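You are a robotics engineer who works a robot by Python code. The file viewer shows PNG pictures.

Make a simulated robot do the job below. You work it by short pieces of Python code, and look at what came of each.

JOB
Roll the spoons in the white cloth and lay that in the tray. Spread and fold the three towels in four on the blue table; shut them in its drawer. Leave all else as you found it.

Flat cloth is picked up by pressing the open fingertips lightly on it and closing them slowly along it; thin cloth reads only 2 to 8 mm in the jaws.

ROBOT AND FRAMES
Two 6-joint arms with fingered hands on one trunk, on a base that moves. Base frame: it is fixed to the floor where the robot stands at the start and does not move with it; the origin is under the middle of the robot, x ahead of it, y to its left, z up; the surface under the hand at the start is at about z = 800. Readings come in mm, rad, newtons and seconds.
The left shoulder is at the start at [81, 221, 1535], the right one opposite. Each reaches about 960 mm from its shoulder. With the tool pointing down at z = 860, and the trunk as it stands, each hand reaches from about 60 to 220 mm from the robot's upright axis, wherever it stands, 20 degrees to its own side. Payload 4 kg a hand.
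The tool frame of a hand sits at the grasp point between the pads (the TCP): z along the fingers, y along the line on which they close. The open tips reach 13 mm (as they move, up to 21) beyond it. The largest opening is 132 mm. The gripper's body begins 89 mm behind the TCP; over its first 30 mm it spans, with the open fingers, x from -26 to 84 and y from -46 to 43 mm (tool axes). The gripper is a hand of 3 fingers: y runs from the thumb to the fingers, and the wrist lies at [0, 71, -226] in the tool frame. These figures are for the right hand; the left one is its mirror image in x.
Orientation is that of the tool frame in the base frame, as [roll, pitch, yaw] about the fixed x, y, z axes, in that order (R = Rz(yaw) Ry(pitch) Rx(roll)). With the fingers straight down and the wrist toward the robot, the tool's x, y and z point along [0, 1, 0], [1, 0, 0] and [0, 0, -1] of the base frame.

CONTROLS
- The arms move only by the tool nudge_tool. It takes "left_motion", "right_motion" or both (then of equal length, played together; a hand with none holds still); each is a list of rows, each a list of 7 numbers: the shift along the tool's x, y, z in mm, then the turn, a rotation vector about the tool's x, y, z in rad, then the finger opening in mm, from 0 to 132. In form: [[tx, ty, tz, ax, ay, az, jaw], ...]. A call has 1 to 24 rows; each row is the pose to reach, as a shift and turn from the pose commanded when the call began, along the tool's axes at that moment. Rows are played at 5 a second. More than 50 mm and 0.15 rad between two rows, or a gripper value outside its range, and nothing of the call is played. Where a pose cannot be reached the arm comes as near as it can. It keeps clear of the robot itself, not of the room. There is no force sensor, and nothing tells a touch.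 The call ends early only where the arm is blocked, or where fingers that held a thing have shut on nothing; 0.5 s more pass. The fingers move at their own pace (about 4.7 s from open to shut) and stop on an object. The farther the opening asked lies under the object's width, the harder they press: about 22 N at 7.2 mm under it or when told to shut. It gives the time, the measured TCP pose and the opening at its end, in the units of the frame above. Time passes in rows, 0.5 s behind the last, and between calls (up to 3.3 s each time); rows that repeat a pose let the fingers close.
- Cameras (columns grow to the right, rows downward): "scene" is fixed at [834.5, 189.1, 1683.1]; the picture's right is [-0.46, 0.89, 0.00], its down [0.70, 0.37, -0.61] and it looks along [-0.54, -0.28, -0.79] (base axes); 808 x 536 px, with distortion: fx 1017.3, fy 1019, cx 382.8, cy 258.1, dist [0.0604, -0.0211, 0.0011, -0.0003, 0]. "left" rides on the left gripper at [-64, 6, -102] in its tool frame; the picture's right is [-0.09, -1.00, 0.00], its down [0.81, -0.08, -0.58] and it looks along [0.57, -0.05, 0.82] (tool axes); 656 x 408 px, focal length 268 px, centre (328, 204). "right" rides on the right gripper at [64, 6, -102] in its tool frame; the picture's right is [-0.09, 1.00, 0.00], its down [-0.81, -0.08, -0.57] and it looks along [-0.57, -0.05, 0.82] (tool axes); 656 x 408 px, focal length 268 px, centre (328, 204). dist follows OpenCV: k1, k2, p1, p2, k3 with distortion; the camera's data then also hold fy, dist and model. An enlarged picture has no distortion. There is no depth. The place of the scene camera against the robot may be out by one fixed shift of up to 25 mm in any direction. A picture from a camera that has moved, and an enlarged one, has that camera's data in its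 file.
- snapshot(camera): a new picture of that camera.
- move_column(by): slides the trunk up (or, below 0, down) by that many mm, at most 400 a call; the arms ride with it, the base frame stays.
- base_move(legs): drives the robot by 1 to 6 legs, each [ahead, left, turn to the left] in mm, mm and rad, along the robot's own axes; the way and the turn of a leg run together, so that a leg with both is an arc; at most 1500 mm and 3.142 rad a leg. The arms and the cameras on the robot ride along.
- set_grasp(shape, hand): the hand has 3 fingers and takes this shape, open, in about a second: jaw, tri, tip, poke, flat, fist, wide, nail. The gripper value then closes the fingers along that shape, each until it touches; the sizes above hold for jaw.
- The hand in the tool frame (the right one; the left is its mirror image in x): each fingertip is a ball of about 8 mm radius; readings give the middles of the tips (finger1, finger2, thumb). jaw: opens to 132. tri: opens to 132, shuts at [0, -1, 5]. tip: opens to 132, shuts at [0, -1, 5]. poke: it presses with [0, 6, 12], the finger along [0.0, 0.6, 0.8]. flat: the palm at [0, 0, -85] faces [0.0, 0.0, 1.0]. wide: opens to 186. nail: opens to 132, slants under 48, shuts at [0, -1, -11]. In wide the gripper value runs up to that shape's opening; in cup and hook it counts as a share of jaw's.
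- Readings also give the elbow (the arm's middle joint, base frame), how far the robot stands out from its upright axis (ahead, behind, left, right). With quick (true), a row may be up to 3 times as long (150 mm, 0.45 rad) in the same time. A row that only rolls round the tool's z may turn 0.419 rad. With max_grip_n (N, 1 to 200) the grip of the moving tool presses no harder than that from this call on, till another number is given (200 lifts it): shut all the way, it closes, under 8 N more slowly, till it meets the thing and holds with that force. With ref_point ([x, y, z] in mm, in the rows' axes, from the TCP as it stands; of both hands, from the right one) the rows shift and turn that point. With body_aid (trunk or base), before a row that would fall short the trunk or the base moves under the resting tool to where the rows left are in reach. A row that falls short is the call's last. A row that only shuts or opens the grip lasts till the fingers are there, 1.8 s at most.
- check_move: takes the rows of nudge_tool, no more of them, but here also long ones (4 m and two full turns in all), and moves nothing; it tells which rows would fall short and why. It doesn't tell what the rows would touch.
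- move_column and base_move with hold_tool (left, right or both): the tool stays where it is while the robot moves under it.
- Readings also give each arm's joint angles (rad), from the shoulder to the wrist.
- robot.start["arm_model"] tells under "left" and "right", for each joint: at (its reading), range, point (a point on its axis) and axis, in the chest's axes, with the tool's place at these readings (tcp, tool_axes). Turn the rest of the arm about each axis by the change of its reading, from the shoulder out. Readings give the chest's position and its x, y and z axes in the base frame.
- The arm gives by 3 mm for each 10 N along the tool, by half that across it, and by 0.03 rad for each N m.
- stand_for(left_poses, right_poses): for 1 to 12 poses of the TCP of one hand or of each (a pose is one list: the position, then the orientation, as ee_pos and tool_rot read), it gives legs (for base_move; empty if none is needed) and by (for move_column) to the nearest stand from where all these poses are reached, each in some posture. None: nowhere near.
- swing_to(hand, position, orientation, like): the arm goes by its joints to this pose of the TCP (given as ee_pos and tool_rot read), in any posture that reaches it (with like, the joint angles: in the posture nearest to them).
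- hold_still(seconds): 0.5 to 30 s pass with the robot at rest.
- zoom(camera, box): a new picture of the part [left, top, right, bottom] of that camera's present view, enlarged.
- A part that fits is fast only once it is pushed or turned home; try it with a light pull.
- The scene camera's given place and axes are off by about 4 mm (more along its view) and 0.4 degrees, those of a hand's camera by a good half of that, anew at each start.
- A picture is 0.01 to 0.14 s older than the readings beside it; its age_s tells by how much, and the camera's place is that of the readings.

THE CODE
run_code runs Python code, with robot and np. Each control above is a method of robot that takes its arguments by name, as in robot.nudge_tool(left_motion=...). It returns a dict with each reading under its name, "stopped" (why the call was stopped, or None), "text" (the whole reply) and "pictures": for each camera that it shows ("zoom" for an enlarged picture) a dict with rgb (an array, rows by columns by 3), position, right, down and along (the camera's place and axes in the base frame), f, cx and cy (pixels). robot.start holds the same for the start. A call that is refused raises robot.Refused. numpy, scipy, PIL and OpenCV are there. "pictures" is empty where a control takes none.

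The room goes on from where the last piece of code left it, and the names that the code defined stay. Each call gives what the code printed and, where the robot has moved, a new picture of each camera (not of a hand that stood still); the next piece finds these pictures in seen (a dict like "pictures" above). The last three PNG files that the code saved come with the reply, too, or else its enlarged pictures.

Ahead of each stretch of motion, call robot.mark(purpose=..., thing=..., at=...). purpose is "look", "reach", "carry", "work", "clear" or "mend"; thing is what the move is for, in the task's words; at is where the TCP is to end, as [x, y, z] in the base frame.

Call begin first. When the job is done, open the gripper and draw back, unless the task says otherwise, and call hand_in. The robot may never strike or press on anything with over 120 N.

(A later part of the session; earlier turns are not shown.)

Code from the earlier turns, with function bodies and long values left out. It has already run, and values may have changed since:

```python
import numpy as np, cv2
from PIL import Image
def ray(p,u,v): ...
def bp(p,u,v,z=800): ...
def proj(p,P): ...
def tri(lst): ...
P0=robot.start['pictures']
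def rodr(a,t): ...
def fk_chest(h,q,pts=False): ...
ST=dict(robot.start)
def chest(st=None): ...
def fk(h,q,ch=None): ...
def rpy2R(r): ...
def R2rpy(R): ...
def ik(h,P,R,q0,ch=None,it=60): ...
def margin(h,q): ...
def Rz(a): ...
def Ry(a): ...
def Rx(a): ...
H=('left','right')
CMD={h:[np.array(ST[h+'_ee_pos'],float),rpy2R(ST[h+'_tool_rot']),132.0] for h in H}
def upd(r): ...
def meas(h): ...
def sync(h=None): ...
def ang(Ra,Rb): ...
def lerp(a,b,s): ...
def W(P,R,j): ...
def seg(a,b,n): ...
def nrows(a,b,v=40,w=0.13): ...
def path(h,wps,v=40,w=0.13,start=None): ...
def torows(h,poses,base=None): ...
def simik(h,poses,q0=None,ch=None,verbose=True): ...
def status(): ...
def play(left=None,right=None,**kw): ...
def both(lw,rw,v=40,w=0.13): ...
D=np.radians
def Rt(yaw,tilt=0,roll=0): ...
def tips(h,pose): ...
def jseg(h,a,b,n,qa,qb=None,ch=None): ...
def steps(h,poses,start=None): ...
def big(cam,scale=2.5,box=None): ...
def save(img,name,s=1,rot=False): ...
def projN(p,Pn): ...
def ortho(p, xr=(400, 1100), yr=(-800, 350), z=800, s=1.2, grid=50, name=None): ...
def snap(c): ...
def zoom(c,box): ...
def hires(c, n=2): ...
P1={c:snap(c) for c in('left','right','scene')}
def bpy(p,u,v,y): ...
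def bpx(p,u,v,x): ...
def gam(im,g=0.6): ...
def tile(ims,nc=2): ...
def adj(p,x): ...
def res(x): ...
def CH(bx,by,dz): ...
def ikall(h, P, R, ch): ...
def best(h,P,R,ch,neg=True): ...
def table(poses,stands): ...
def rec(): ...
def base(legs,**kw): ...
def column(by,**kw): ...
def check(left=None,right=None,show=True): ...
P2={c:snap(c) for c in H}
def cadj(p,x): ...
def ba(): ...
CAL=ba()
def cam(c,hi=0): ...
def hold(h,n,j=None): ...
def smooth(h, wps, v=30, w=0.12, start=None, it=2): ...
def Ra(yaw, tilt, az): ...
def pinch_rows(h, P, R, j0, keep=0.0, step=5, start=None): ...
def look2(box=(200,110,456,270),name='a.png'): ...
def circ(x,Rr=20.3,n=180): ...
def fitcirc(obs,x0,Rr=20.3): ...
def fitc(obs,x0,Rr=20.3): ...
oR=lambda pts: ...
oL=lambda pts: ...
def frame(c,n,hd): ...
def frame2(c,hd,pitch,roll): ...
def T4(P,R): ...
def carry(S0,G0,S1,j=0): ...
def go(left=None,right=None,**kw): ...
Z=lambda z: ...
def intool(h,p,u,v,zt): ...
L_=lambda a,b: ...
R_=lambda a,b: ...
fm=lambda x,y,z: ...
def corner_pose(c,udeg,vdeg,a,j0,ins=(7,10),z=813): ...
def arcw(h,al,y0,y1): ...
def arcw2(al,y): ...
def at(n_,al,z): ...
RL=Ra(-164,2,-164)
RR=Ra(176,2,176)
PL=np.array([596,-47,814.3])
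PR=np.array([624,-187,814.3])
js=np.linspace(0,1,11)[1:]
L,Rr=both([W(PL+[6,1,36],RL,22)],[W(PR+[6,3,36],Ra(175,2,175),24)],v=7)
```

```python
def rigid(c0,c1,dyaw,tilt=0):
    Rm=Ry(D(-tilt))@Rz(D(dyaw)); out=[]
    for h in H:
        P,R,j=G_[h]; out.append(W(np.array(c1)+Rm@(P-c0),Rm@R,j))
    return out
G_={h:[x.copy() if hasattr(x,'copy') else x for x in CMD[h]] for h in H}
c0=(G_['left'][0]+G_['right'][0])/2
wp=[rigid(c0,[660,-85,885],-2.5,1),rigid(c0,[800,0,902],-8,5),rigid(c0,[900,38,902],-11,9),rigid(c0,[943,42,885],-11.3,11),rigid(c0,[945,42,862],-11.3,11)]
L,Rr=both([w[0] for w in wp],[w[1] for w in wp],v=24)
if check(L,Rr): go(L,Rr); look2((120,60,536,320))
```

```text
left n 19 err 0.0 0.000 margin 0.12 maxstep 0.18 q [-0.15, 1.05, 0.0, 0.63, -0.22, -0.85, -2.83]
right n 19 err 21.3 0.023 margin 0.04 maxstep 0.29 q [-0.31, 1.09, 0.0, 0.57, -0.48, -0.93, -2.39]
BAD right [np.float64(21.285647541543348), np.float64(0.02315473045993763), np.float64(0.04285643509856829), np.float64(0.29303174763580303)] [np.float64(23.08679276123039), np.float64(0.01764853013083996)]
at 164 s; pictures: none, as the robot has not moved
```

```python
def detail(h,T):
    q=np.array(ST[h+'_joint angles'],float)
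    for p,r,j in T:
        q,ep,er=ik(h,p,r,q); print(p,'%.1f'%ep,np.round(q,2).tolist())
wp=[rigid(c0,[660,-85,885],-2.5,1),rigid(c0,[800,0,900],-8,7),rigid(c0,[895,30,898],-11,13),rigid(c0,[940,34,882],-11.3,17),rigid(c0,[943,34,862],-11.3,17)]
L,Rr=both([w[0] for w in wp],[w[1] for w in wp],v=24); detail('right',Rr[8:])
print(robot.check_move(left_motion=torows('left',L),right_motion=torows('right',Rr))['text'])
```

```text
[770.9 -91.3 896.7] 0.0 [-0.28, 0.63, 0.0, 1.57, -0.31, -1.51, -2.74]
[787.6 -80.8 898.6] 0.0 [-0.29, 0.67, 0.0, 1.5, -0.33, -1.47, -2.71]
[804.2 -70.3 900.5] 0.0 [-0.3, 0.72, 0.0, 1.42, -0.35, -1.43, -2.68]
[822.5 -64.3 900. ] 0.0 [-0.31, 0.75, 0.0, 1.34, -0.37, -1.38, -2.65]
[840.8 -58.3 899.6] 0.0 [-0.31, 0.79, 0.0, 1.26, -0.39, -1.32, -2.62]
[859.  -52.4 899.1] 0.0 [-0.31, 0.84, 0.0, 1.17, -0.41, -1.26, -2.58]
[877.3 -46.4 898.6] 0.0 [-0.32, 0.88, 0.0, 1.07, -0.43, -1.2, -2.54]
[895.6 -40.4 898.1] 0.0 [-0.32, 0.93, 0.0, 0.96, -0.46, -1.13, -2.49]
[910.4 -39.1 892.8] 0.0 [-0.32, 0.97, 0.0, 0.87, -0.48, -1.06, -2.45]
[925.3 -37.7 887.4] 0.0 [-0.32, 1.01, 0.0, 0.76, -0.51, -0.98, -2.41]
[940.2 -36.4 882.1] 0.0 [-0.31, 1.07, 0.0, 0.63, -0.55, -0.9, -2.35]
[943.2 -36.4 862.1] 0.0 [-0.31, 1.09, 0.0, 0.52, -0.59, -0.82, -2.29]
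every row is in reach
left fingertips at the last pose, as now bent (base frame): [[927.0, 115.0, 851.0], [926.0, 91.0, 851.0], [964.0, 106.0, 863.0]]
right fingertips at the last pose, as now bent (base frame): [[919.0, -41.0, 851.0], [928.0, -19.0, 855.0], [964.0, -42.0, 864.0]]
at 164 s; pictures: scene
```

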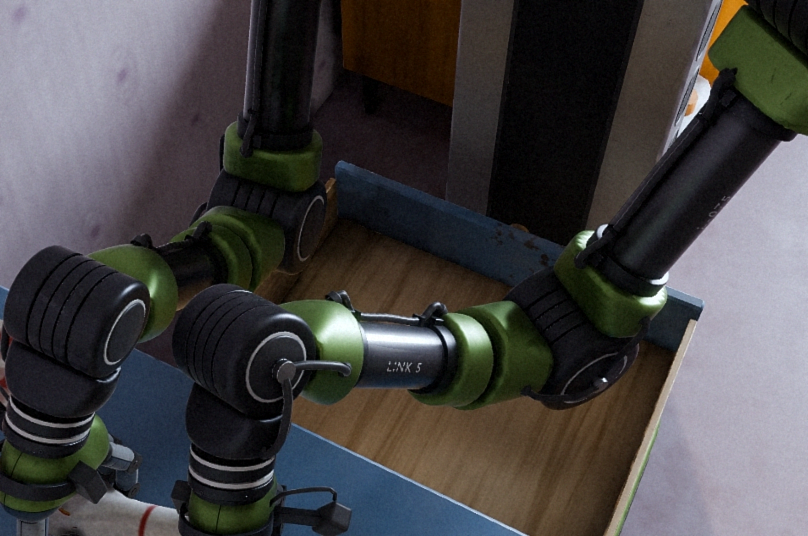

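```python
go(L,Rr); look2((120,60,536,320))
```

```text
left n 20 err 0.0 0.000 margin 0.14 maxstep 0.09 q [-0.17, 0.93, 0.0, 0.83, -0.25, -0.83, -2.81]
right n 20 err 0.0 0.000 margin 0.04 maxstep 0.13 q [-0.31, 1.09, 0.0, 0.52, -0.59, -0.82, -2.29]
left [943.4 104.1 861.6] cmd [942.8 104.4 861.9] dang 0.004 open 19.8 q [-0.171, 0.918, 0.0, 0.873, -0.253, -0.859, -2.806]
right [943.3 -36.3 862.2] cmd [943.2 -36.4 862.1] dang 0.005 open 24.5 q [-0.311, 1.045, 0.0, 0.623, -0.56, -0.864, -2.328]
t 170.0 base [79.8, -11.6, -0.005] chest [85.0, -9.7, 1225.5]
at 170 s; pictures: scene, right, left, a.png
```

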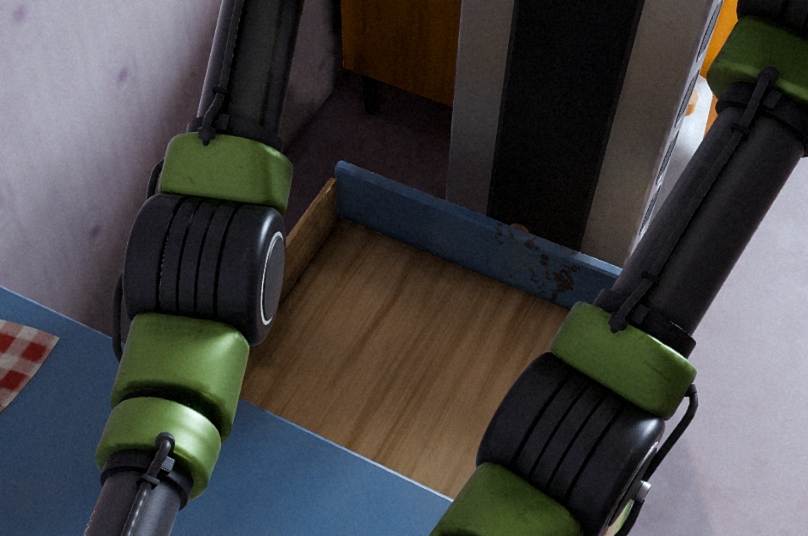

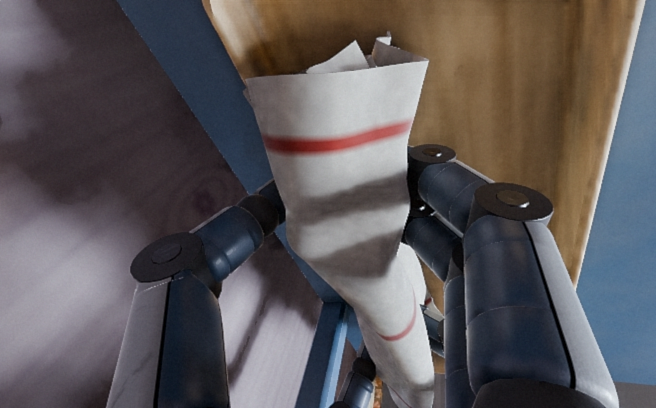

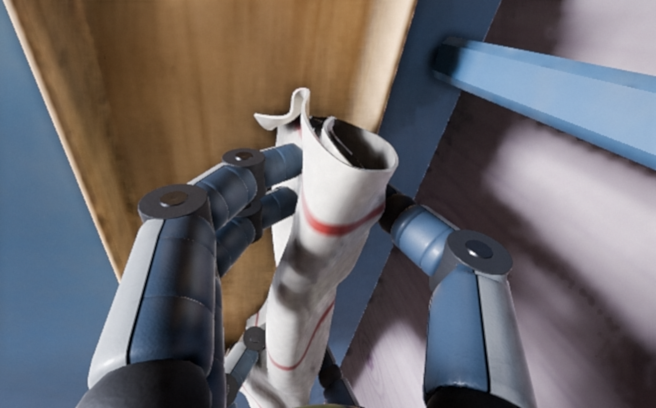

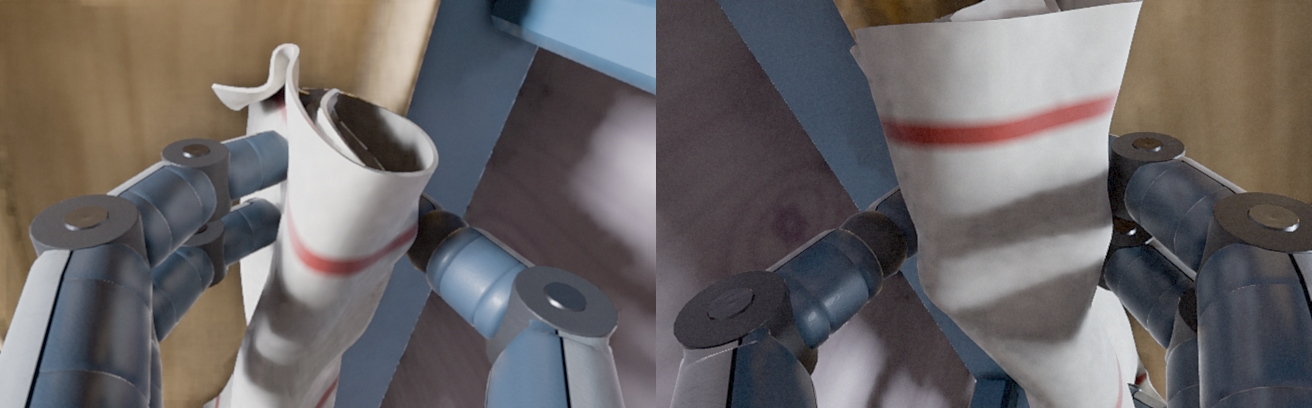

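```python
wp=[rigid(c0,[941,35,850],-11.3,14),rigid(c0,[930,37,840],-11.3,11),rigid(c0,[916,39,832],-11.3,7),rigid(c0,[904,40,829],-11.3,3)]
L,Rr=both([w[0] for w in wp],[w[1] for w in wp],v=7)
go(L,Rr); look2((120,60,536,320))
```

```text
left n 10 err 0.0 0.000 margin 0.14 maxstep 0.07 q [-0.16, 0.98, 0.0, 0.72, -0.18, -1.0, -2.86]
right n 10 err 15.0 0.034 margin 0.00 maxstep 0.15 q [-0.31, 1.33, 0.0, 0.03, -0.52, -0.78, -2.27]
BAD right [np.float64(15.04076687132073), np.float64(0.03449010233217697), np.float64(0.0), np.float64(0.1468498490529636)] [np.float64(6.205979132567738), np.float64(0.034906585039886605)]
Traceback (most recent call last):
  File "code78", line 4, in <module>
    go(L,Rr); look2((120,60,536,320))
    ~~^^^^^^
  File "code50", line 4, in go
    r=_go(left,right,**kw)
  File "code15", line 17, in go
    assert check(left,right)
           ~~~~~^^^^^^^^^^^^
AssertionError
at 170 s; pictures: none, as the robot has not moved
```

```python
wp=[rigid(c0,[941,33,850],-11.3,16),rigid(c0,[930,32,841],-11.3,14),rigid(c0,[917,31,834],-11.3,11),rigid(c0,[906,30,832],-11.3,8)]
L,Rr=both([w[0] for w in wp],[w[1] for w in wp],v=7); detail('right',Rr[1::2])
if check(L,Rr): go(L,Rr); look2((120,60,536,320))
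```

```text
[941.2 -37.4 850.1] 0.0 [-0.31, 1.09, 0.0, 0.5, -0.59, -0.82, -2.29]
[933.9 -38.1 844.1] 0.0 [-0.31, 1.07, 0.0, 0.54, -0.56, -0.85, -2.31]
[925.9 -38.7 838.7] 0.0 [-0.31, 1.05, 0.0, 0.56, -0.54, -0.88, -2.34]
[917.2 -39.4 834. ] 0.0 [-0.31, 1.04, 0.0, 0.58, -0.51, -0.91, -2.36]
[906.2 -40.4 832. ] 0.0 [-0.31, 1.04, 0.0, 0.59, -0.47, -0.97, -2.4]
left n 10 err 0.0 0.000 margin 0.17 maxstep 0.04 q [-0.18, 0.91, 0.0, 0.85, -0.21, -0.98, -2.83]
right n 10 err 0.0 0.000 margin 0.47 maxstep 0.09 q [-0.31, 1.04, 0.0, 0.59, -0.47, -0.97, -2.4]
left n 10 err 0.0 0.000 margin 0.17 maxstep 0.04 q [-0.18, 0.91, 0.0, 0.85, -0.21, -0.98, -2.83]
right n 10 err 0.0 0.000 margin 0.47 maxstep 0.09 q [-0.31, 1.04, 0.0, 0.59, -0.47, -0.97, -2.4]
left [906.7 100.2 831.8] cmd [905.8 100.4 832. ] dang 0.004 open 19.4 q [-0.176, 0.899, 0.0, 0.873, -0.208, -0.991, -2.84]
right [906.2 -40.2 832.5] cmd [906.2 -40.4 832. ] dang 0.005 open 24.1 q [-0.307, 1.021, 0.0, 0.635, -0.461, -0.99, -2.416]
t 172.5 base [79.8, -11.6, -0.005] chest [84.9, -9.7, 1225.5]
at 173 s; pictures: scene, right, left, a.png
```

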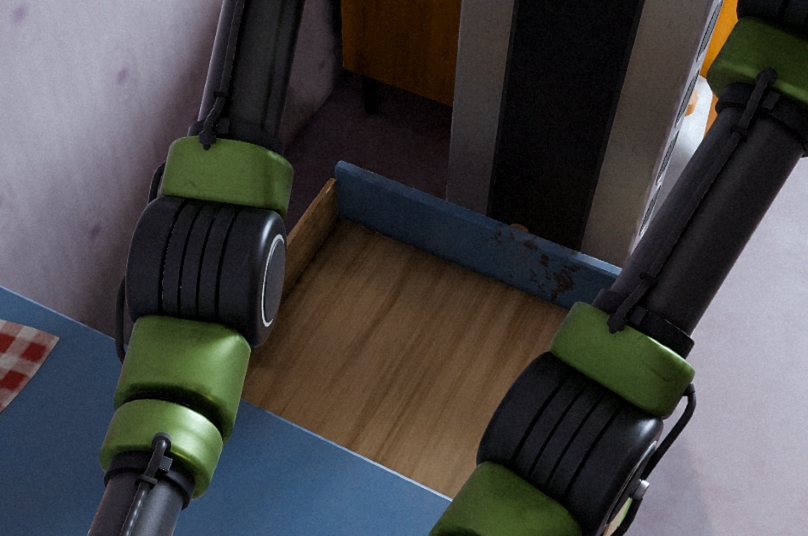

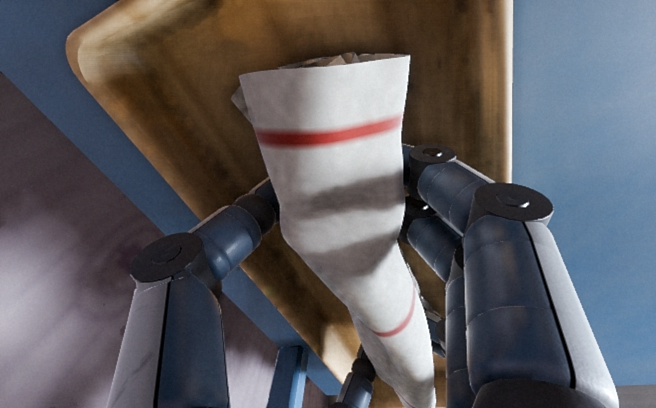

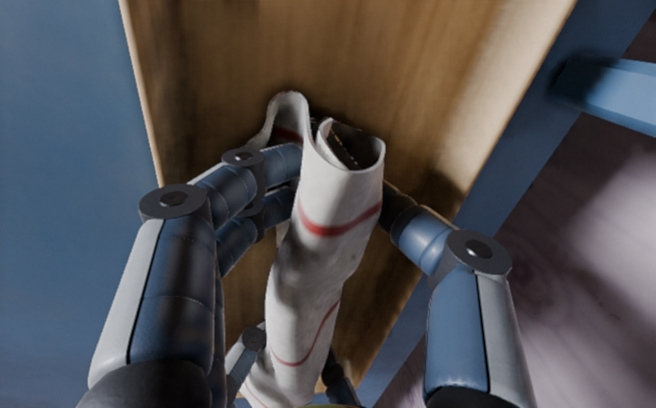

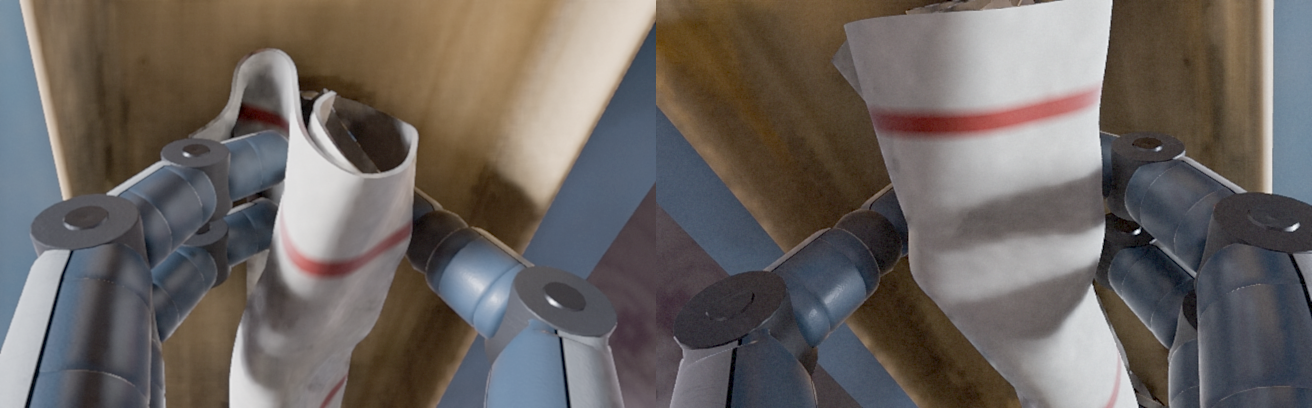

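```python
robot.mark(purpose='clear',thing='rolled white cloth in the tray',at=[880,-45,930])
PL,RL,_=CMD['left']; PR,RR,_=CMD['right']
ss=np.linspace(0,1,8)[1:]
L=[W(PL+np.array([7,0,5])*s,RL,22+38*s) for s in ss]; Rr=[W(PR+np.array([7,0,5])*s,RR,24+36*s) for s in ss]
go(L,Rr); look2((120,60,536,320))
```

```text
left n 7 err 0.0 0.000 margin 0.17 maxstep 0.03 q [-0.17, 0.94, 0.0, 0.8, -0.21, -0.96, -2.83]
right n 7 err 0.0 0.000 margin 0.47 maxstep 0.06 q [-0.3, 1.09, 0.0, 0.5, -0.48, -0.93, -2.38]
left [913.3 100.3 836.4] cmd [912.8 100.4 837. ] dang 0.004 open 59.5 q [-0.175, 0.929, 0.0, 0.826, -0.209, -0.977, -2.838]
right [913.6 -40.6 837.3] cmd [913.2 -40.4 837. ] dang 0.007 open 59.3 q [-0.304, 1.07, 0.0, 0.55, -0.469, -0.958, -2.4]
t 174.5 base [79.8, -11.6, -0.005] chest [84.9, -9.7, 1225.5]
at 174 s; pictures: scene, right, left, a.png
```

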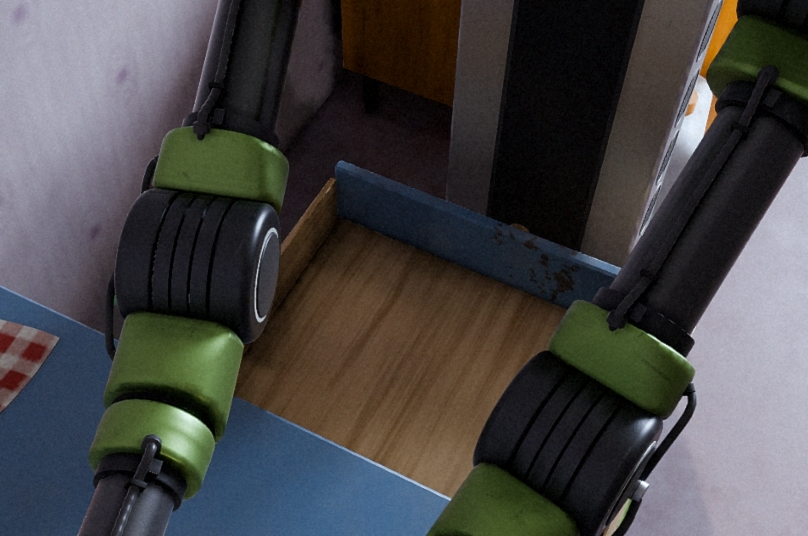

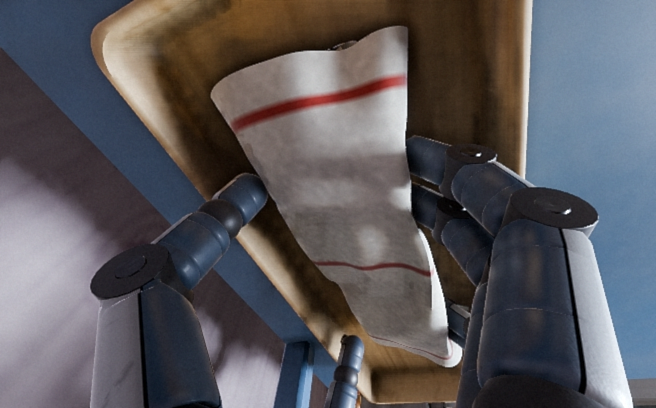

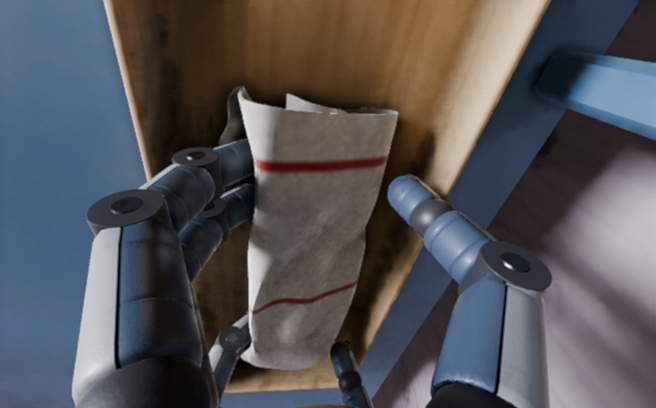

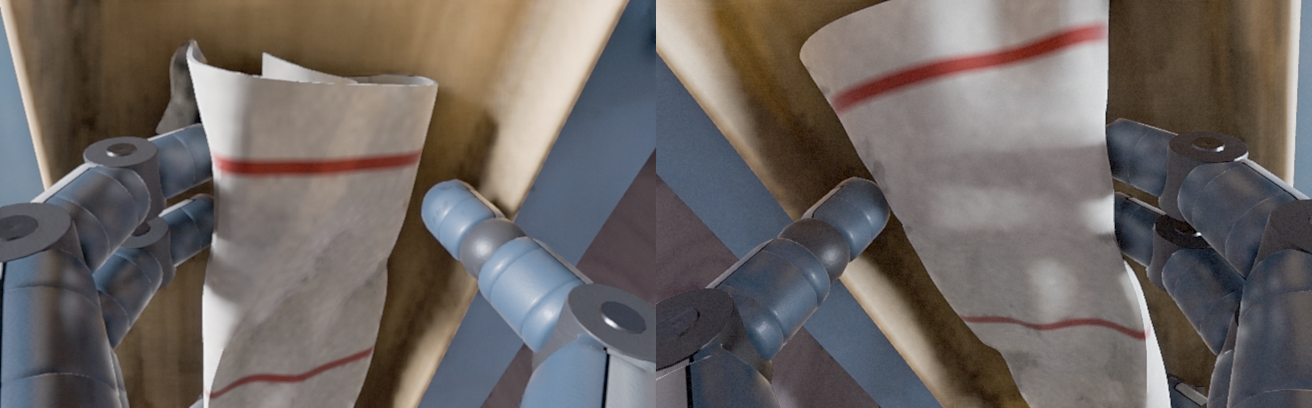

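```python
PL,RL,_=CMD['left']; PR,RR,_=CMD['right']
L,Rr=both([W(PL+[-12,0,9],RL,66),W(PL+[-22,5,30],RL,70)],[W(PR+[-12,0,9],RR,66),W(PR+[-22,-5,30],RR,70)],v=8)
L2,R2=both([W([870,150,910],Ra(-170,10,0),70)],[W([865,-110,910],Ra(170,12,0),70)],v=22) if False else (None,None)
L+=path('left',[W([870,150,905],Ra(-172,10,0),70)],v=25,start=L[-1]); Rr+=path('right',[W([870,-110,905],Ra(170,12,0),70)],v=25,start=Rr[-1])
go(L,Rr)
pl=cam('left',3); pr=cam('right',3)
save(gam(np.vstack([pl['rgb'][100:1200,400:1600],pr['rgb'][100:1200,400:1600]])),'b.png',0.8)
```

```text
left n 8 err 0.0 0.000 margin 0.11 maxstep 0.10 q [-0.12, 0.77, 0.0, 1.31, -0.19, -1.23, -2.89]
right n 9 err 0.0 0.000 margin 0.25 maxstep 0.14 q [-0.22, 0.77, 0.0, 1.29, -0.3, -1.2, -2.75]
left [870.3 149.9 904.9] cmd [870. 150. 905.] dang 0.001 open 69.9 q [-0.119, 0.764, 0.0, 1.325, -0.19, -1.234, -2.894]
right [ 869.5 -110.   905.4] cmd [ 870. -110.  905.] dang 0.003 open 69.0 q [-0.22, 0.768, 0.0, 1.309, -0.3, -1.216, -2.758]
t 177.4 base [79.8, -11.6, -0.005] chest [84.4, -9.8, 1225.5]
at 177 s; pictures: scene, right, left, b.png
```

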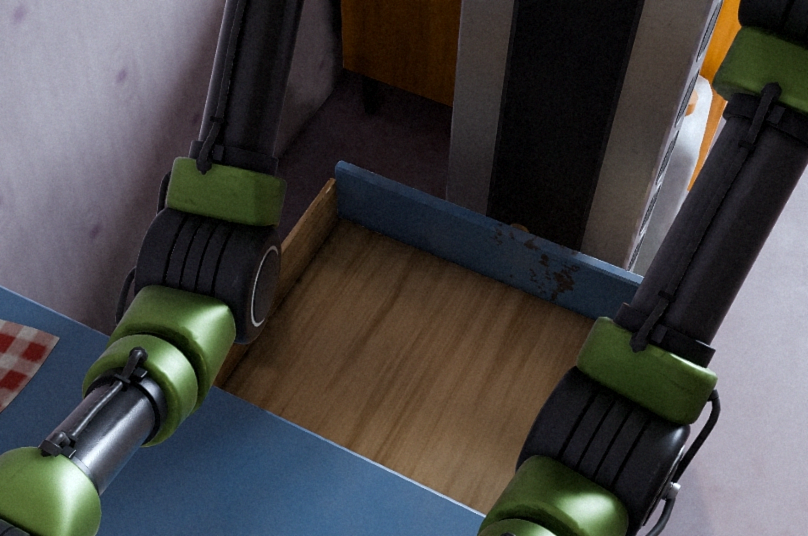

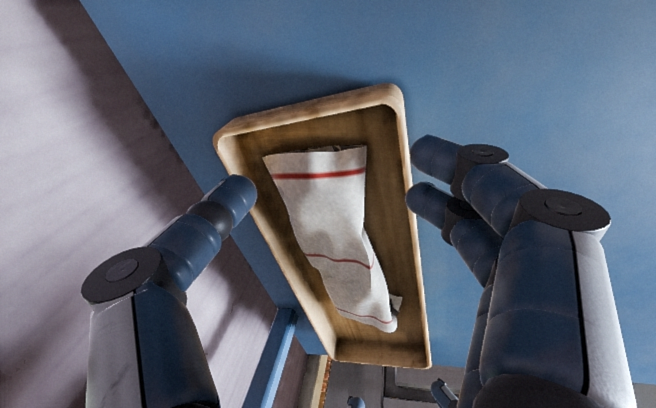

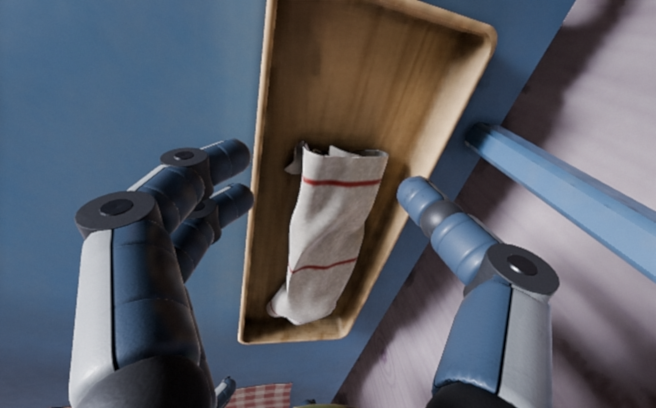

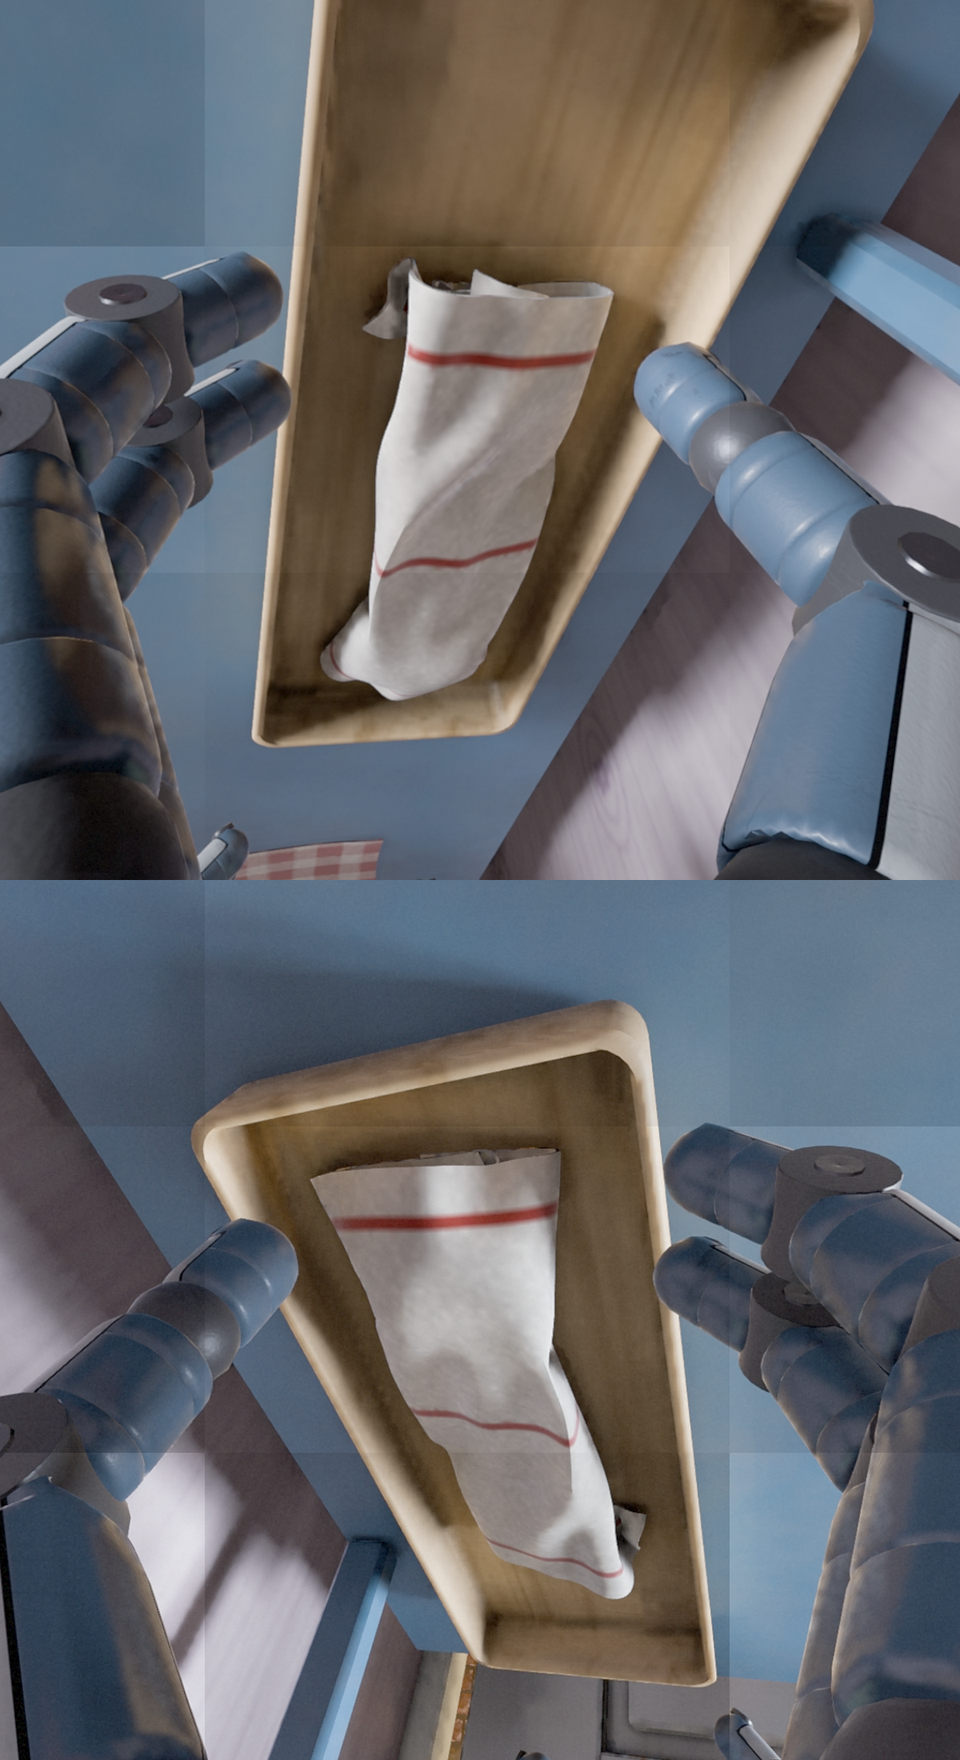

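```python
def caps(h,q,ch=None):
    c,C=ch or chest(); P,R,pts,axs=fk_chest(h,q,True); w=lambda p:c+C@p
    sg=1 if h=='right' else -1; T=lambda v:w(P+R@np.array([sg*v[0],v[1],v[2]]))
    sh,el,fa,wr,j7=[w(p) for p in pts[1:]]; ae=C@axs[2]; aw=C@axs[4]
    return dict(upper=(sh,el,45),elbow=(el-ae*15,el+ae*15,58),fore0=(el,fa,45),fore=(fa,wr,42),wrist=(wr-aw*18,wr+aw*18,50),neck=(wr,j7,42),palm=(j7,T([0,0,-112]),46),cam=(T([30,6,-110]),T([66,6,-104]),20),
      fing=(T([0,25,-85]),T([0,48,-30]),24),thumb=(T([0,-25,-85]),T([0,-48,-30]),16),tip=(T([0,-12,0]),T([0,12,0]),14))
def segd(a,b,c,d):
    t=np.linspace(0,1,9)[:,None]; A=a+(b-a)*t; u=d-c; s=np.clip((A-c)@u/max(u@u,1e-9),0,1)[:,None]
    return np.linalg.norm(A-(c+s*u),axis=1).min()
def gap(ql,qr,ch=None):
    A=caps('left',ql,ch); B=caps('right',qr,ch)
    return min((segd(a[0],a[1],b[0],b[1])-a[2]-b[2],ka,kb) for ka,a in A.items() for kb,b in B.items())
def extent(h,q,ch=None):
    A=caps(h,q,ch); P=np.array([[np.minimum(a[0],a[1])-a[2],np.maximum(a[0],a[1])+a[2]] for a in A.values()]); return P[:,0].min(0),P[:,1].max(0),A['elbow'][0]
print('earlier tight pose',gap([-0.337,0.541,0,1.211,-0.63,-1.438,-2.025],[-0.244,0.55,0,1.206,-0.374,-1.147,-2.56],CH(68,-79.5,-219)))
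q=np.array(ST['right_joint angles'])
for d in (-1.6,-1.2,1.2,1.6,2.0):
    q2=q.copy(); q2[4]+=d; P,R=fk('right',q2); print(d,P,R[:,2].round(2).tolist(),'cam',(R@[-.57,-.05,.82]).round(2).tolist(),gap(ST['left_joint angles'],q2))
```

```text
earlier tight pose (np.float64(-13.237493269695108), 'wrist', 'wrist')
-1.6 [ 778.7 -330.2 1150.4] [-0.08, -0.99, -0.08] cam [0.41, -0.83, -0.39] (np.float64(117.60137058062455), 'wrist', 'wrist')
-1.2 [ 822.7 -318.9 1068.1] [0.09, -0.91, -0.41] cam [0.5, -0.55, -0.66] (np.float64(117.73679926408005), 'wrist', 'wrist')
1.2 [ 759.8  113.1 1008.3] [-0.26, 0.84, -0.48] cam [-0.27, 0.96, 0.11] (np.float64(-10.480388628453774), 'palm', 'thumb')
1.6 [ 711.2  133.1 1086.2] [-0.45, 0.88, -0.16] cam [-0.42, 0.79, 0.44] (np.float64(-46.73327141463551), 'wrist', 'thumb')
2.0 [ 668.5  116.5 1168.2] [-0.61, 0.77, 0.17] cam [-0.5, 0.51, 0.7] (np.float64(-0.9566115106277238), 'wrist', 'thumb')
at 177 s; pictures: none, as the robot has not moved
```

```python
r1=cadj(P1['right'],CAL['right']); r0=cadj(P0['right'],CAL['right']); r2=cadj(P2['right'],CAL['right'])
RED=dict(FL=bp(r1,846/2.4,475/2.4,802),FR=bp(r1,585/2.4,536/2.4,802),NR=bp(r1,111/2.4,128/2.4,802),NL=bp(r0,398,319,802)); print(RED, bp(r2,931/2.4,459/2.4,802),bp(r2,623/2.4,532/2.4,802))
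print('wall',[bpx(r1,590/2.4,590/2.4,x) for x in(1080,1110)],[bpx(r2,621/2.4,600/2.4,x) for x in(1080,1110)], tri([(r1,575/2.4,760/2.4),(r2,612/2.4,760/2.4)]))
def plan(h,T,q0,ch):
    qs,w=simik(h,T,q0,ch,False); return qs,w
def foldpath(P0_,P1_,R0_,R1_,hfrac=0.44,v=32):
    # arc from P0_ to P1_ for a fold whose line lies midway
    P0_=np.array(P0_,float);P1_=np.array(P1_,float); d=np.linalg.norm((P1_-P0_)[:2])
    prof=np.array([(0,0),(0.012,0.035),(0.1,0.16),(0.25,0.31),(0.4,0.405),(0.52,0.44),(0.65,0.405),(0.8,0.30),(0.92,0.17),(0.985,0.06),(1,0)]); prof[:,1]*=hfrac/0.44
    s=np.r_[0,np.cumsum(np.linalg.norm(np.diff(prof,axis=0),axis=1))]*d; n=int(np.ceil(s[-1]/v))+3
    u=np.linspace(0,1,n+1)[1:]; u=0.55*u+0.45*(3*u**2-2*u**3); out=[]
    for t in u*s[-1]:
        a=np.interp(t,s,prof[:,0]); z=np.interp(t,s,prof[:,1])*d
        w=lerp(W(P0_,R0_,0),W(P1_,R1_,0),a); w[0][2]+=z; out.append(w)
    return out
for bx,by in((140,-390),(145,-390)):
    ch=CH(bx,by,-309)
    PL,yl=corner_pose(RED['FL'],181,271,35,24); PR,yr=corner_pose(RED['FR'],181,91,35,24)
    TL=foldpath(PL,[503,-370,822],Ra(yl,3,yl),Ra(yl,15,0)); TR=foldpath(PR,[508,-625,822],Ra(yr,3,yr),Ra(yr,15,0))
    ql=best('left',PL,Ra(yl,3,yl),ch); qr=best('right',PR,Ra(yr,3,yr),ch); print(bx,by,PL,yl,PR,yr,ql,qr)
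    if ql is not None and qr is not None:
        a,wa=plan('left',TL,ql,ch); b,wb=plan('right',TR,qr,ch); print(np.round(wa,2),np.round(wb,2),min(gap(x,y,ch) for x,y in zip(a,b)),extent('left',a[-1],ch),extent('right',b[0],ch),extent('right',b[-1],ch),len(TL))
```

```text
{'FL': array([ 943.2, -341. ,  802. ]), 'FR': array([ 948.9, -635.4,  802. ]), 'NR': array([ 485.8, -647.5,  802. ]), 'NL': array([ 478.6, -349.7,  802. ])} [ 942.4 -340.7  802. ] [ 950.3 -635.3  802. ]
wall [array([1080. , -700.1,  798. ]), array([1110. , -717.4,  781.6])] [array([1080. , -700.7,  806.3]), array([1110. , -716.1,  790.9])] (array([1098.2, -712.7,  985.9]), [np.float64(13.308990678791785), np.float64(13.308990678792012)])
140 -390 [ 919.8 -363.1  813. ] -144.0 [ 924.7 -614.1  813. ] 146.00000000000003 [-0.3  1.1  0.   0.5 -0.6 -1.2 -2.1] [-0.   0.9  0.   0.9 -0.4 -1.2 -2.5]
[9.1 0.  0.  0.2] [35.1  0.1  0.   0.1] (np.float64(42.45875136921063), 'wrist', 'wrist') (array([ 150.6, -474.8,  790.9]), array([ 548.7, -102.2, 1270.7]), array([ 233.3, -160.2,  848.9])) (array([ 176.2, -688.6,  813.6]), array([ 976.3, -514.4, 1270.7]), array([ 528.7, -581.7, 1009.2])) (array([  26.5, -703.6,  789.7]), array([ 553.6, -518.3, 1270.7]), array([  84.5, -616. ,  874.2])) 22
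145 -390 [ 919.8 -363.1  813. ] -144.0 [ 924.7 -614.1  813. ] 146.00000000000003 [-0.3  1.   0.   0.6 -0.5 -1.3 -2.1] [-0.   0.9  0.   0.9 -0.4 -1.3 -2.5]
[10.8  0.1  0.   0.1] [39.9  0.1  0.   0.1] (np.float64(42.58810827005138), 'wrist', 'wrist') (array([ 153.9, -474.7,  790.9]), array([ 548.7, -100.1, 1270.7]), array([ 236.8, -158.1,  848.9])) (array([ 181.2, -688.6,  813.6]), array([ 976.3, -514.4, 1270.7]), array([ 529.6, -581.8, 1003.4])) (array([  25.3, -705.2,  785.6]), array([ 552.9, -518.2, 1270.7]), array([  83.3, -617.5,  876.7])) 22
at 177 s; pictures: none, as the robot has not moved
```

```python
def evalfold(bx,by,dz,a,tl,verbose=False):
    ch=CH(bx,by,dz)
    PL,yl=corner_pose(RED['FL'],181,271,a[0],24); PR,yr=corner_pose(RED['FR'],181,91,a[1],24)
    TL=foldpath(PL,[503,-370,822],Ra(yl,3,yl),Ra(yl,tl,0)); TR=foldpath(PR,[508,-625,822],Ra(yr,3,yr),Ra(yr,tl,0))
    ql=ik('left',PL,Ra(yl,3,yl),[-.3,1,0,.6,-.5,-1.2,-2.1],ch); qr=ik('right',PR,Ra(yr,3,yr),[0,.9,0,.9,-.4,-1.2,-2.5],ch)
    if ql[1]>1 or qr[1]>1: return 'start out %.0f %.0f'%(ql[1],qr[1])
    A,wa=plan('left',TL,ql[0],ch); B,wb=plan('right',TR,qr[0],ch)
    if verbose: print(np.round(A,2).tolist(),np.round(B,2).tolist())
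    return 'elb0 %.2f %.2f err %.0f %.0f marg %.2f %.2f wall %.0f'%(ql[0][3],qr[0][3],wa[0],wb[0],wa[2],wb[2],min(extent('right',q,ch)[0][1] for q in B))
for st in ((140,-380,-309),(130,-380,-309),(140,-380,-260),(150,-380,-260)):
    for tl in (0,8):
        print(st,tl,evalfold(*st,(30,35),tl))
```

```text
(140, -380, -309) 0 elb0 0.53 0.89 err 35 28 marg 0.00 0.00 wall -698
(140, -380, -309) 8 elb0 0.53 0.89 err 17 19 marg 0.00 0.00 wall -696
(130, -380, -309) 0 elb0 0.22 0.80 err 31 24 marg 0.00 0.00 wall -698
(130, -380, -309) 8 elb0 0.22 0.80 err 13 10 marg 0.00 0.00 wall -696
(140, -380, -260) 0 start out 5 0
(140, -380, -260) 8 start out 5 0
(150, -380, -260) 0 elb0 0.42 0.84 err 15 0 marg 0.00 0.00 wall -696
(150, -380, -260) 8 elb0 0.42 0.84 err 0 0 marg 0.00 0.00 wall -696
at 177 s; pictures: none, as the robot has not moved
```

```python
print(RED)
status()
```

```text
{'FL': array([ 943.2, -341. ,  802. ]), 'FR': array([ 948.9, -635.4,  802. ]), 'NR': array([ 485.8, -647.5,  802. ]), 'NL': array([ 478.6, -349.7,  802. ])}
left [870.3 149.9 904.9] cmd [870. 150. 905.] dang 0.001 open 69.9 q [-0.119, 0.764, 0.0, 1.325, -0.19, -1.234, -2.894]
right [ 869.5 -110.   905.4] cmd [ 870. -110.  905.] dang 0.003 open 69.0 q [-0.22, 0.768, 0.0, 1.309, -0.3, -1.216, -2.758]
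t 177.4 base [79.8, -11.6, -0.005] chest [84.4, -9.8, 1225.5]
at 177 s; pictures: none, as the robot has not moved
```

```python
ps=cam('scene'); pl=cam('left'); pr=cam('right')
Image.fromarray(ps['rgb']).save('s.png'); Image.fromarray(pl['rgb']).save('l.png'); Image.fromarray(pr['rgb']).save('r.png')
print(robot.start['arm_model']['right'])
```

```text
{'at': [0.00262, 0.18466, 0.0, 1.11003, -0.00175, -1.98793, -0.00297], 'range': [[-1.8675, 1.8675], [-1.15192, 2.16421], [0.0, 0.0], [0.03491, 2.56563], [-2.86234, 2.86234], [-2.00713, 2.00713], [-3.00197, 3.00197]], 'point': [[76.0, -220.9, 103.9], [76.2, -220.9, 0.3], [97.1, -220.9, -110.2], [183.2, -221.1, -361.1], [278.3, -221.4, -427.2], [502.2, -222.0, -490.1], [457.6, -222.0, -544.0]], 'axis': [[0.0024, 0.0, -1.0], [-0.0026, -1.0, 0.0], [0.0, 0.0, 0.0], [-0.0026, -1.0, 0.0], [0.9627, -0.0025, -0.2704], [-0.0021, -1.0, 0.0016], [-0.6374, 0.0001, -0.7706]], 'slides': [False, False, False, False, False, False, False], 'tcp': [433.1, -221.9, -716.2], 'tool_axes': [[-0.0002, 1.0, 0.0002], [1.0, 0.0002, 0.0071], [0.0071, 0.0002, -1.0]]}
at 177 s; pictures: s.png, l.png, r.png
```

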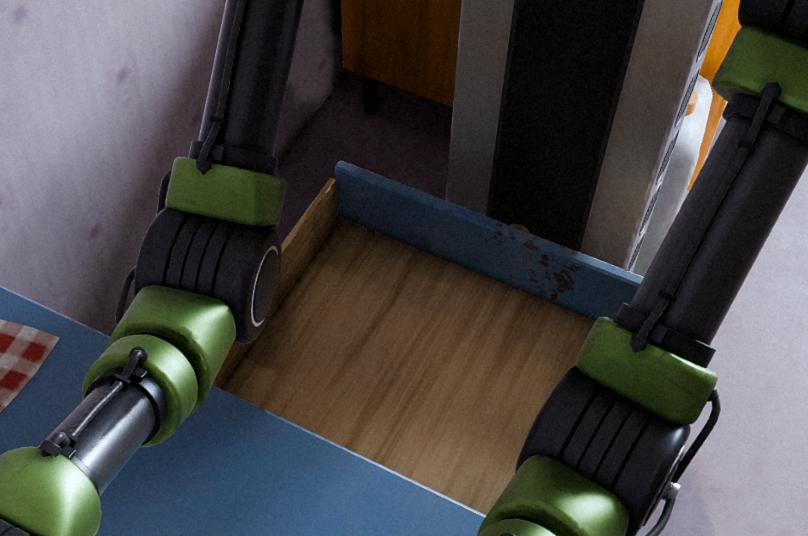

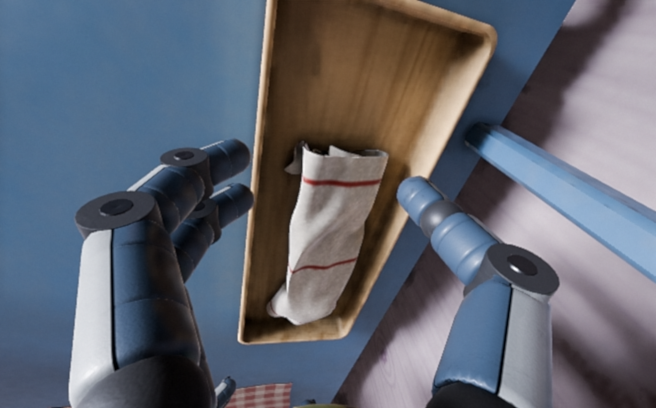

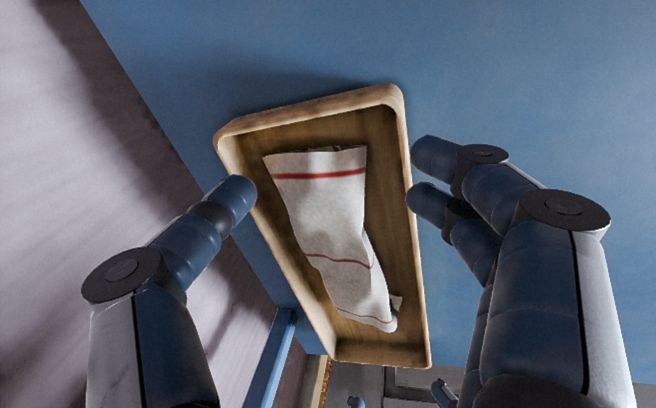

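```python
save(P1['right']['rgb'],'a.png',1.6); save(P2['right']['rgb'],'b.png',1.0 if P2['right']['rgb'].shape[1]>700 else 1.6); save(P1['left']['rgb'],'c.png',1.6)
```

```text
at 177 s; pictures: a.png, b.png, c.png
```

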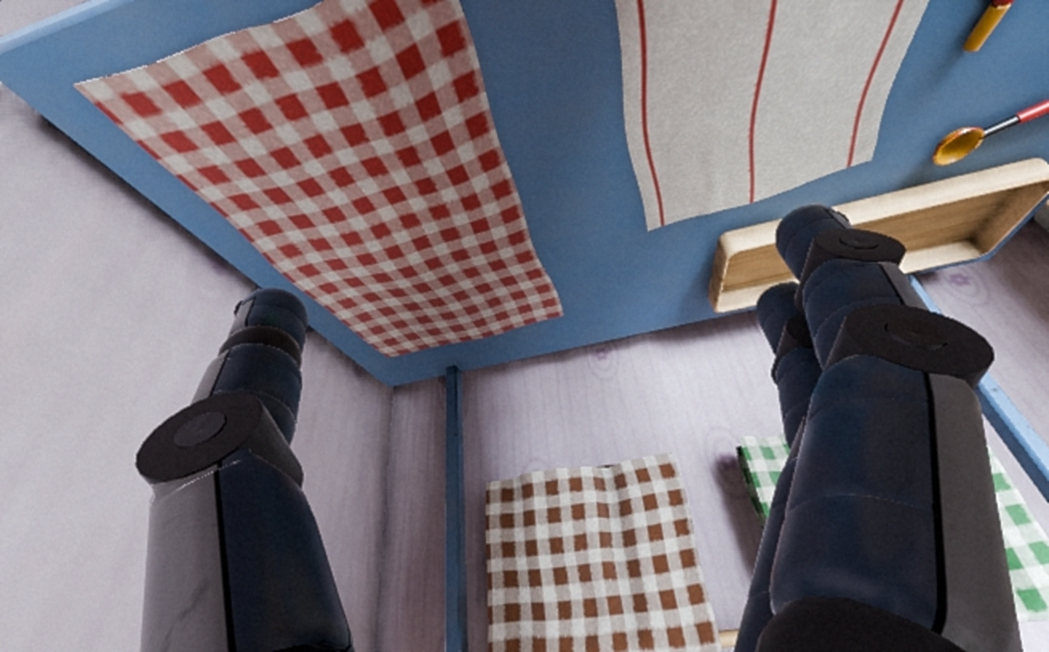

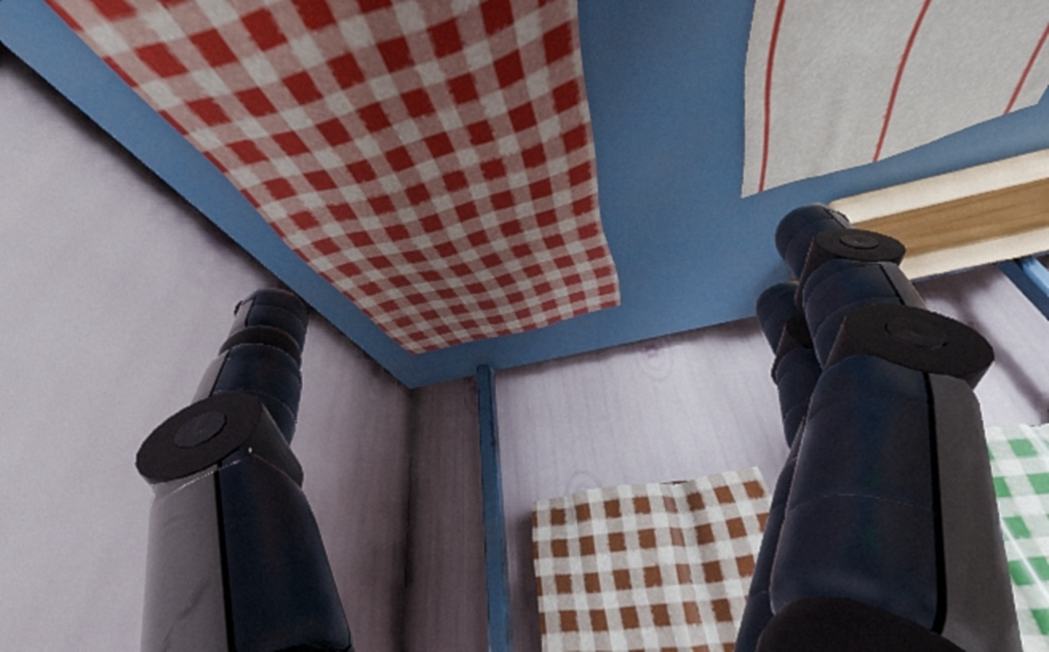

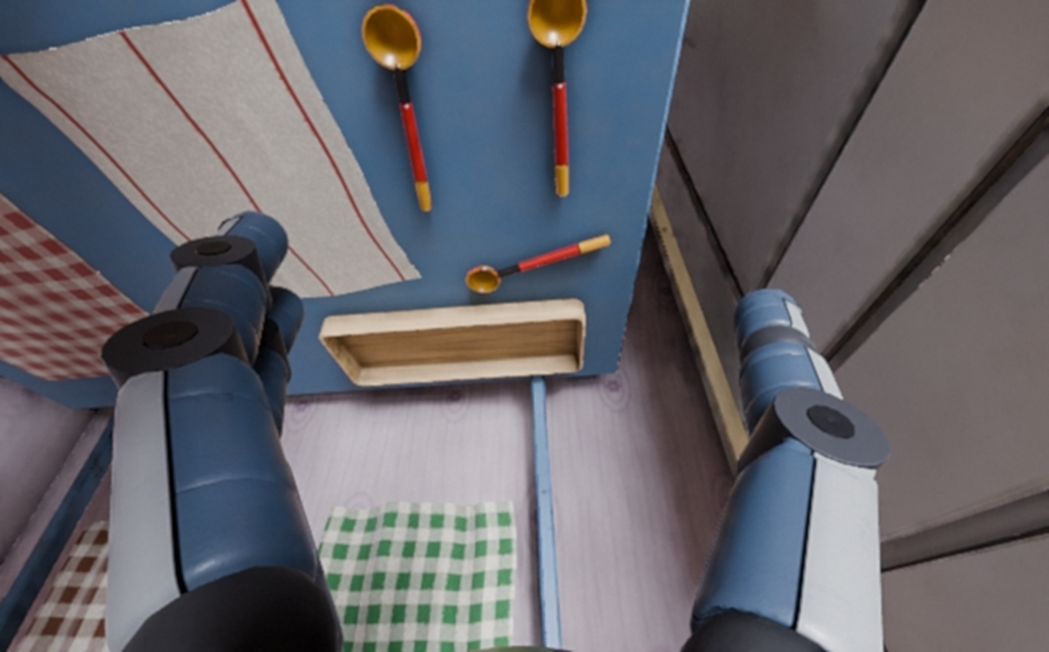

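```python
print({k:v for k,v in ST.items() if k not in('pictures','text')})
print(evalfold(150,-380,-260,(30,35),8)); print(evalfold(150,-375,-260,(30,35),8)); print(evalfold(150,-380,-250,(30,35),12)); print(evalfold(155,-380,-240,(30,35),15))
PL,yl=corner_pose(RED['FL'],181,271,30,24); PR,yr=corner_pose(RED['FR'],181,91,35,24); print(PL,yl,PR,yr)
```

```text
{'stopped': None, 't': 177.4, 'left_ee_pos': [870.3, 149.9, 904.9], 'left_tool_rot': [-2.969, -0.024, -1.434], 'left_opening': 69.9, 'left_shape': 'jaw', 'left_fingertips': [[-12.1, 43.0, 6.4], [12.1, 43.2, 5.4], [-0.3, -44.4, 4.6]], 'left_joint angles': [-0.119, 0.764, 0.0, 1.325, -0.19, -1.234, -2.894], 'left_elbow': [444.0, 177.0, 981.0], 'right_ee_pos': [869.5, -110.0, 905.4], 'right_tool_rot': [-2.937, 0.038, -1.741], 'right_opening': 69.0, 'right_shape': 'jaw', 'right_fingertips': [[11.1, 42.8, 5.9], [-11.5, 42.2, 4.8], [0.6, -44.1, 4.3]], 'right_joint angles': [-0.22, 0.768, 0.0, 1.309, -0.3, -1.216, -2.758], 'right_elbow': [440.0, -168.0, 982.0], 'trunk travel left (down, up)': [-478.0, 362.0], 'robot x, y, heading': [79.8, -11.6, -0.005], 'stands out': [860.0, 290.0, 300.0, 310.0], 'chest position': [84.4, -9.8, 1225.5], 'chest axes': [[1.0, 0.0005, -0.0039], [-0.0005, 1.0, -0.0002], [0.0039, 0.0002, 1.0]], 'arm_model': {'left': {'at': [-0.10001, 0.24033, 0.0, 1.0739, 0.07069, -2.008, 0.10751], 'range': [[-1.8675, 1.8675], [-1.15192, 2.16421], [0.0, 0.0], [0.03491, 2.56563], [-2.86234, 2.86234], [-2.00713, 2.00713], [-3.00197, 3.00197]], 'point': [[76.0, 220.8, 103.9], [76.2, 220.8, 0.3], [103.1, 218.1, -108.9], [202.6, 208.2, -354.5], [298.5, 198.6, -418.8], [522.5, 176.2, -477.2], [477.6, 176.2, -531.0]], 'axis': [[-0.0024, 0.0, 1.0], [-0.0998, -0.995, -0.0003], [0.0, 0.0, 0.0], [-0.0998, -0.995, -0.0003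], [-0.9631, 0.0965, 0.2514], [-0.0819, -0.9943, 0.068], [0.6401, -0.0002, 0.7683]], 'slides': [False, False, False, False, False, False, False], 'tcp': [452.5, 176.3, -703.1], 'tool_axes': [[-0.0006, 1.0, 0.0007], [1.0, 0.0006, 0.0035], [0.0035, 0.0007, -1.0]]}, 'right': {'at': [0.00262, 0.18466, 0.0, 1.11003, -0.00175, -1.98793, -0.00297], 'range': [[-1.8675, 1.8675], [-1.15192, 2.16421], [0.0, 0.0], [0.03491, 2.56563], [-2.86234, 2.86234], [-2.00713, 2.00713], [-3.00197, 3.00197]], 'point': [[76.0, -220.9, 103.9], [76.2, -220.9, 0.3], [97.1, -220.9, -110.2], [183.2, -221.1, -361.1], [278.3, -221.4, -427.2], [502.2, -222.0, -490.1], [457.6, -222.0, -544.0]], 'axis': [[0.0024, 0.0, -1.0], [-0.0026, -1.0, 0.0], [0.0, 0.0, 0.0], [-0.0026, -1.0, 0.0], [0.9627, -0.0025, -0.2704], [-0.0021, -1.0, 0.0016], [-0.6374, 0.0001, -0.7706]], 'slides': [False, False, False, False, False, False, False], 'tcp': [433.1, -221.9, -716.2], 'tool_axes': [[-0.0002, 1.0, 0.0002], [1.0, 0.0002, 0.0071], [0.0071, 0.0002, -1.0]]}}, "left joints allow a turn about the tool's z of": [0.0, -1.92], "right joints allow a turn about the tool's z of": [1.745, -0.175], 'stopped in row 4 (right hand)': 'the held thing left the tool; the commanded pose is now the measured one', 'stopped in row 3 (left hand)': 'the held thing left the tool; the commanded pose is now the measured one'}
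elb0 0.42 0.84 err 0 0 marg 0.00 0.00 wall -696
elb0 0.37 0.84 err 0 0 marg 0.00 0.00 wall -696
elb0 0.28 0.81 err 0 0 marg 0.06 0.00 wall -696
elb0 0.34 0.82 err 0 1 marg 0.10 0.00 wall -696
[ 918.8 -361.6  813. ] -149.0 [ 924.7 -614.1  813. ] 146.00000000000003
at 177 s; pictures: none, as the robot has not moved
```

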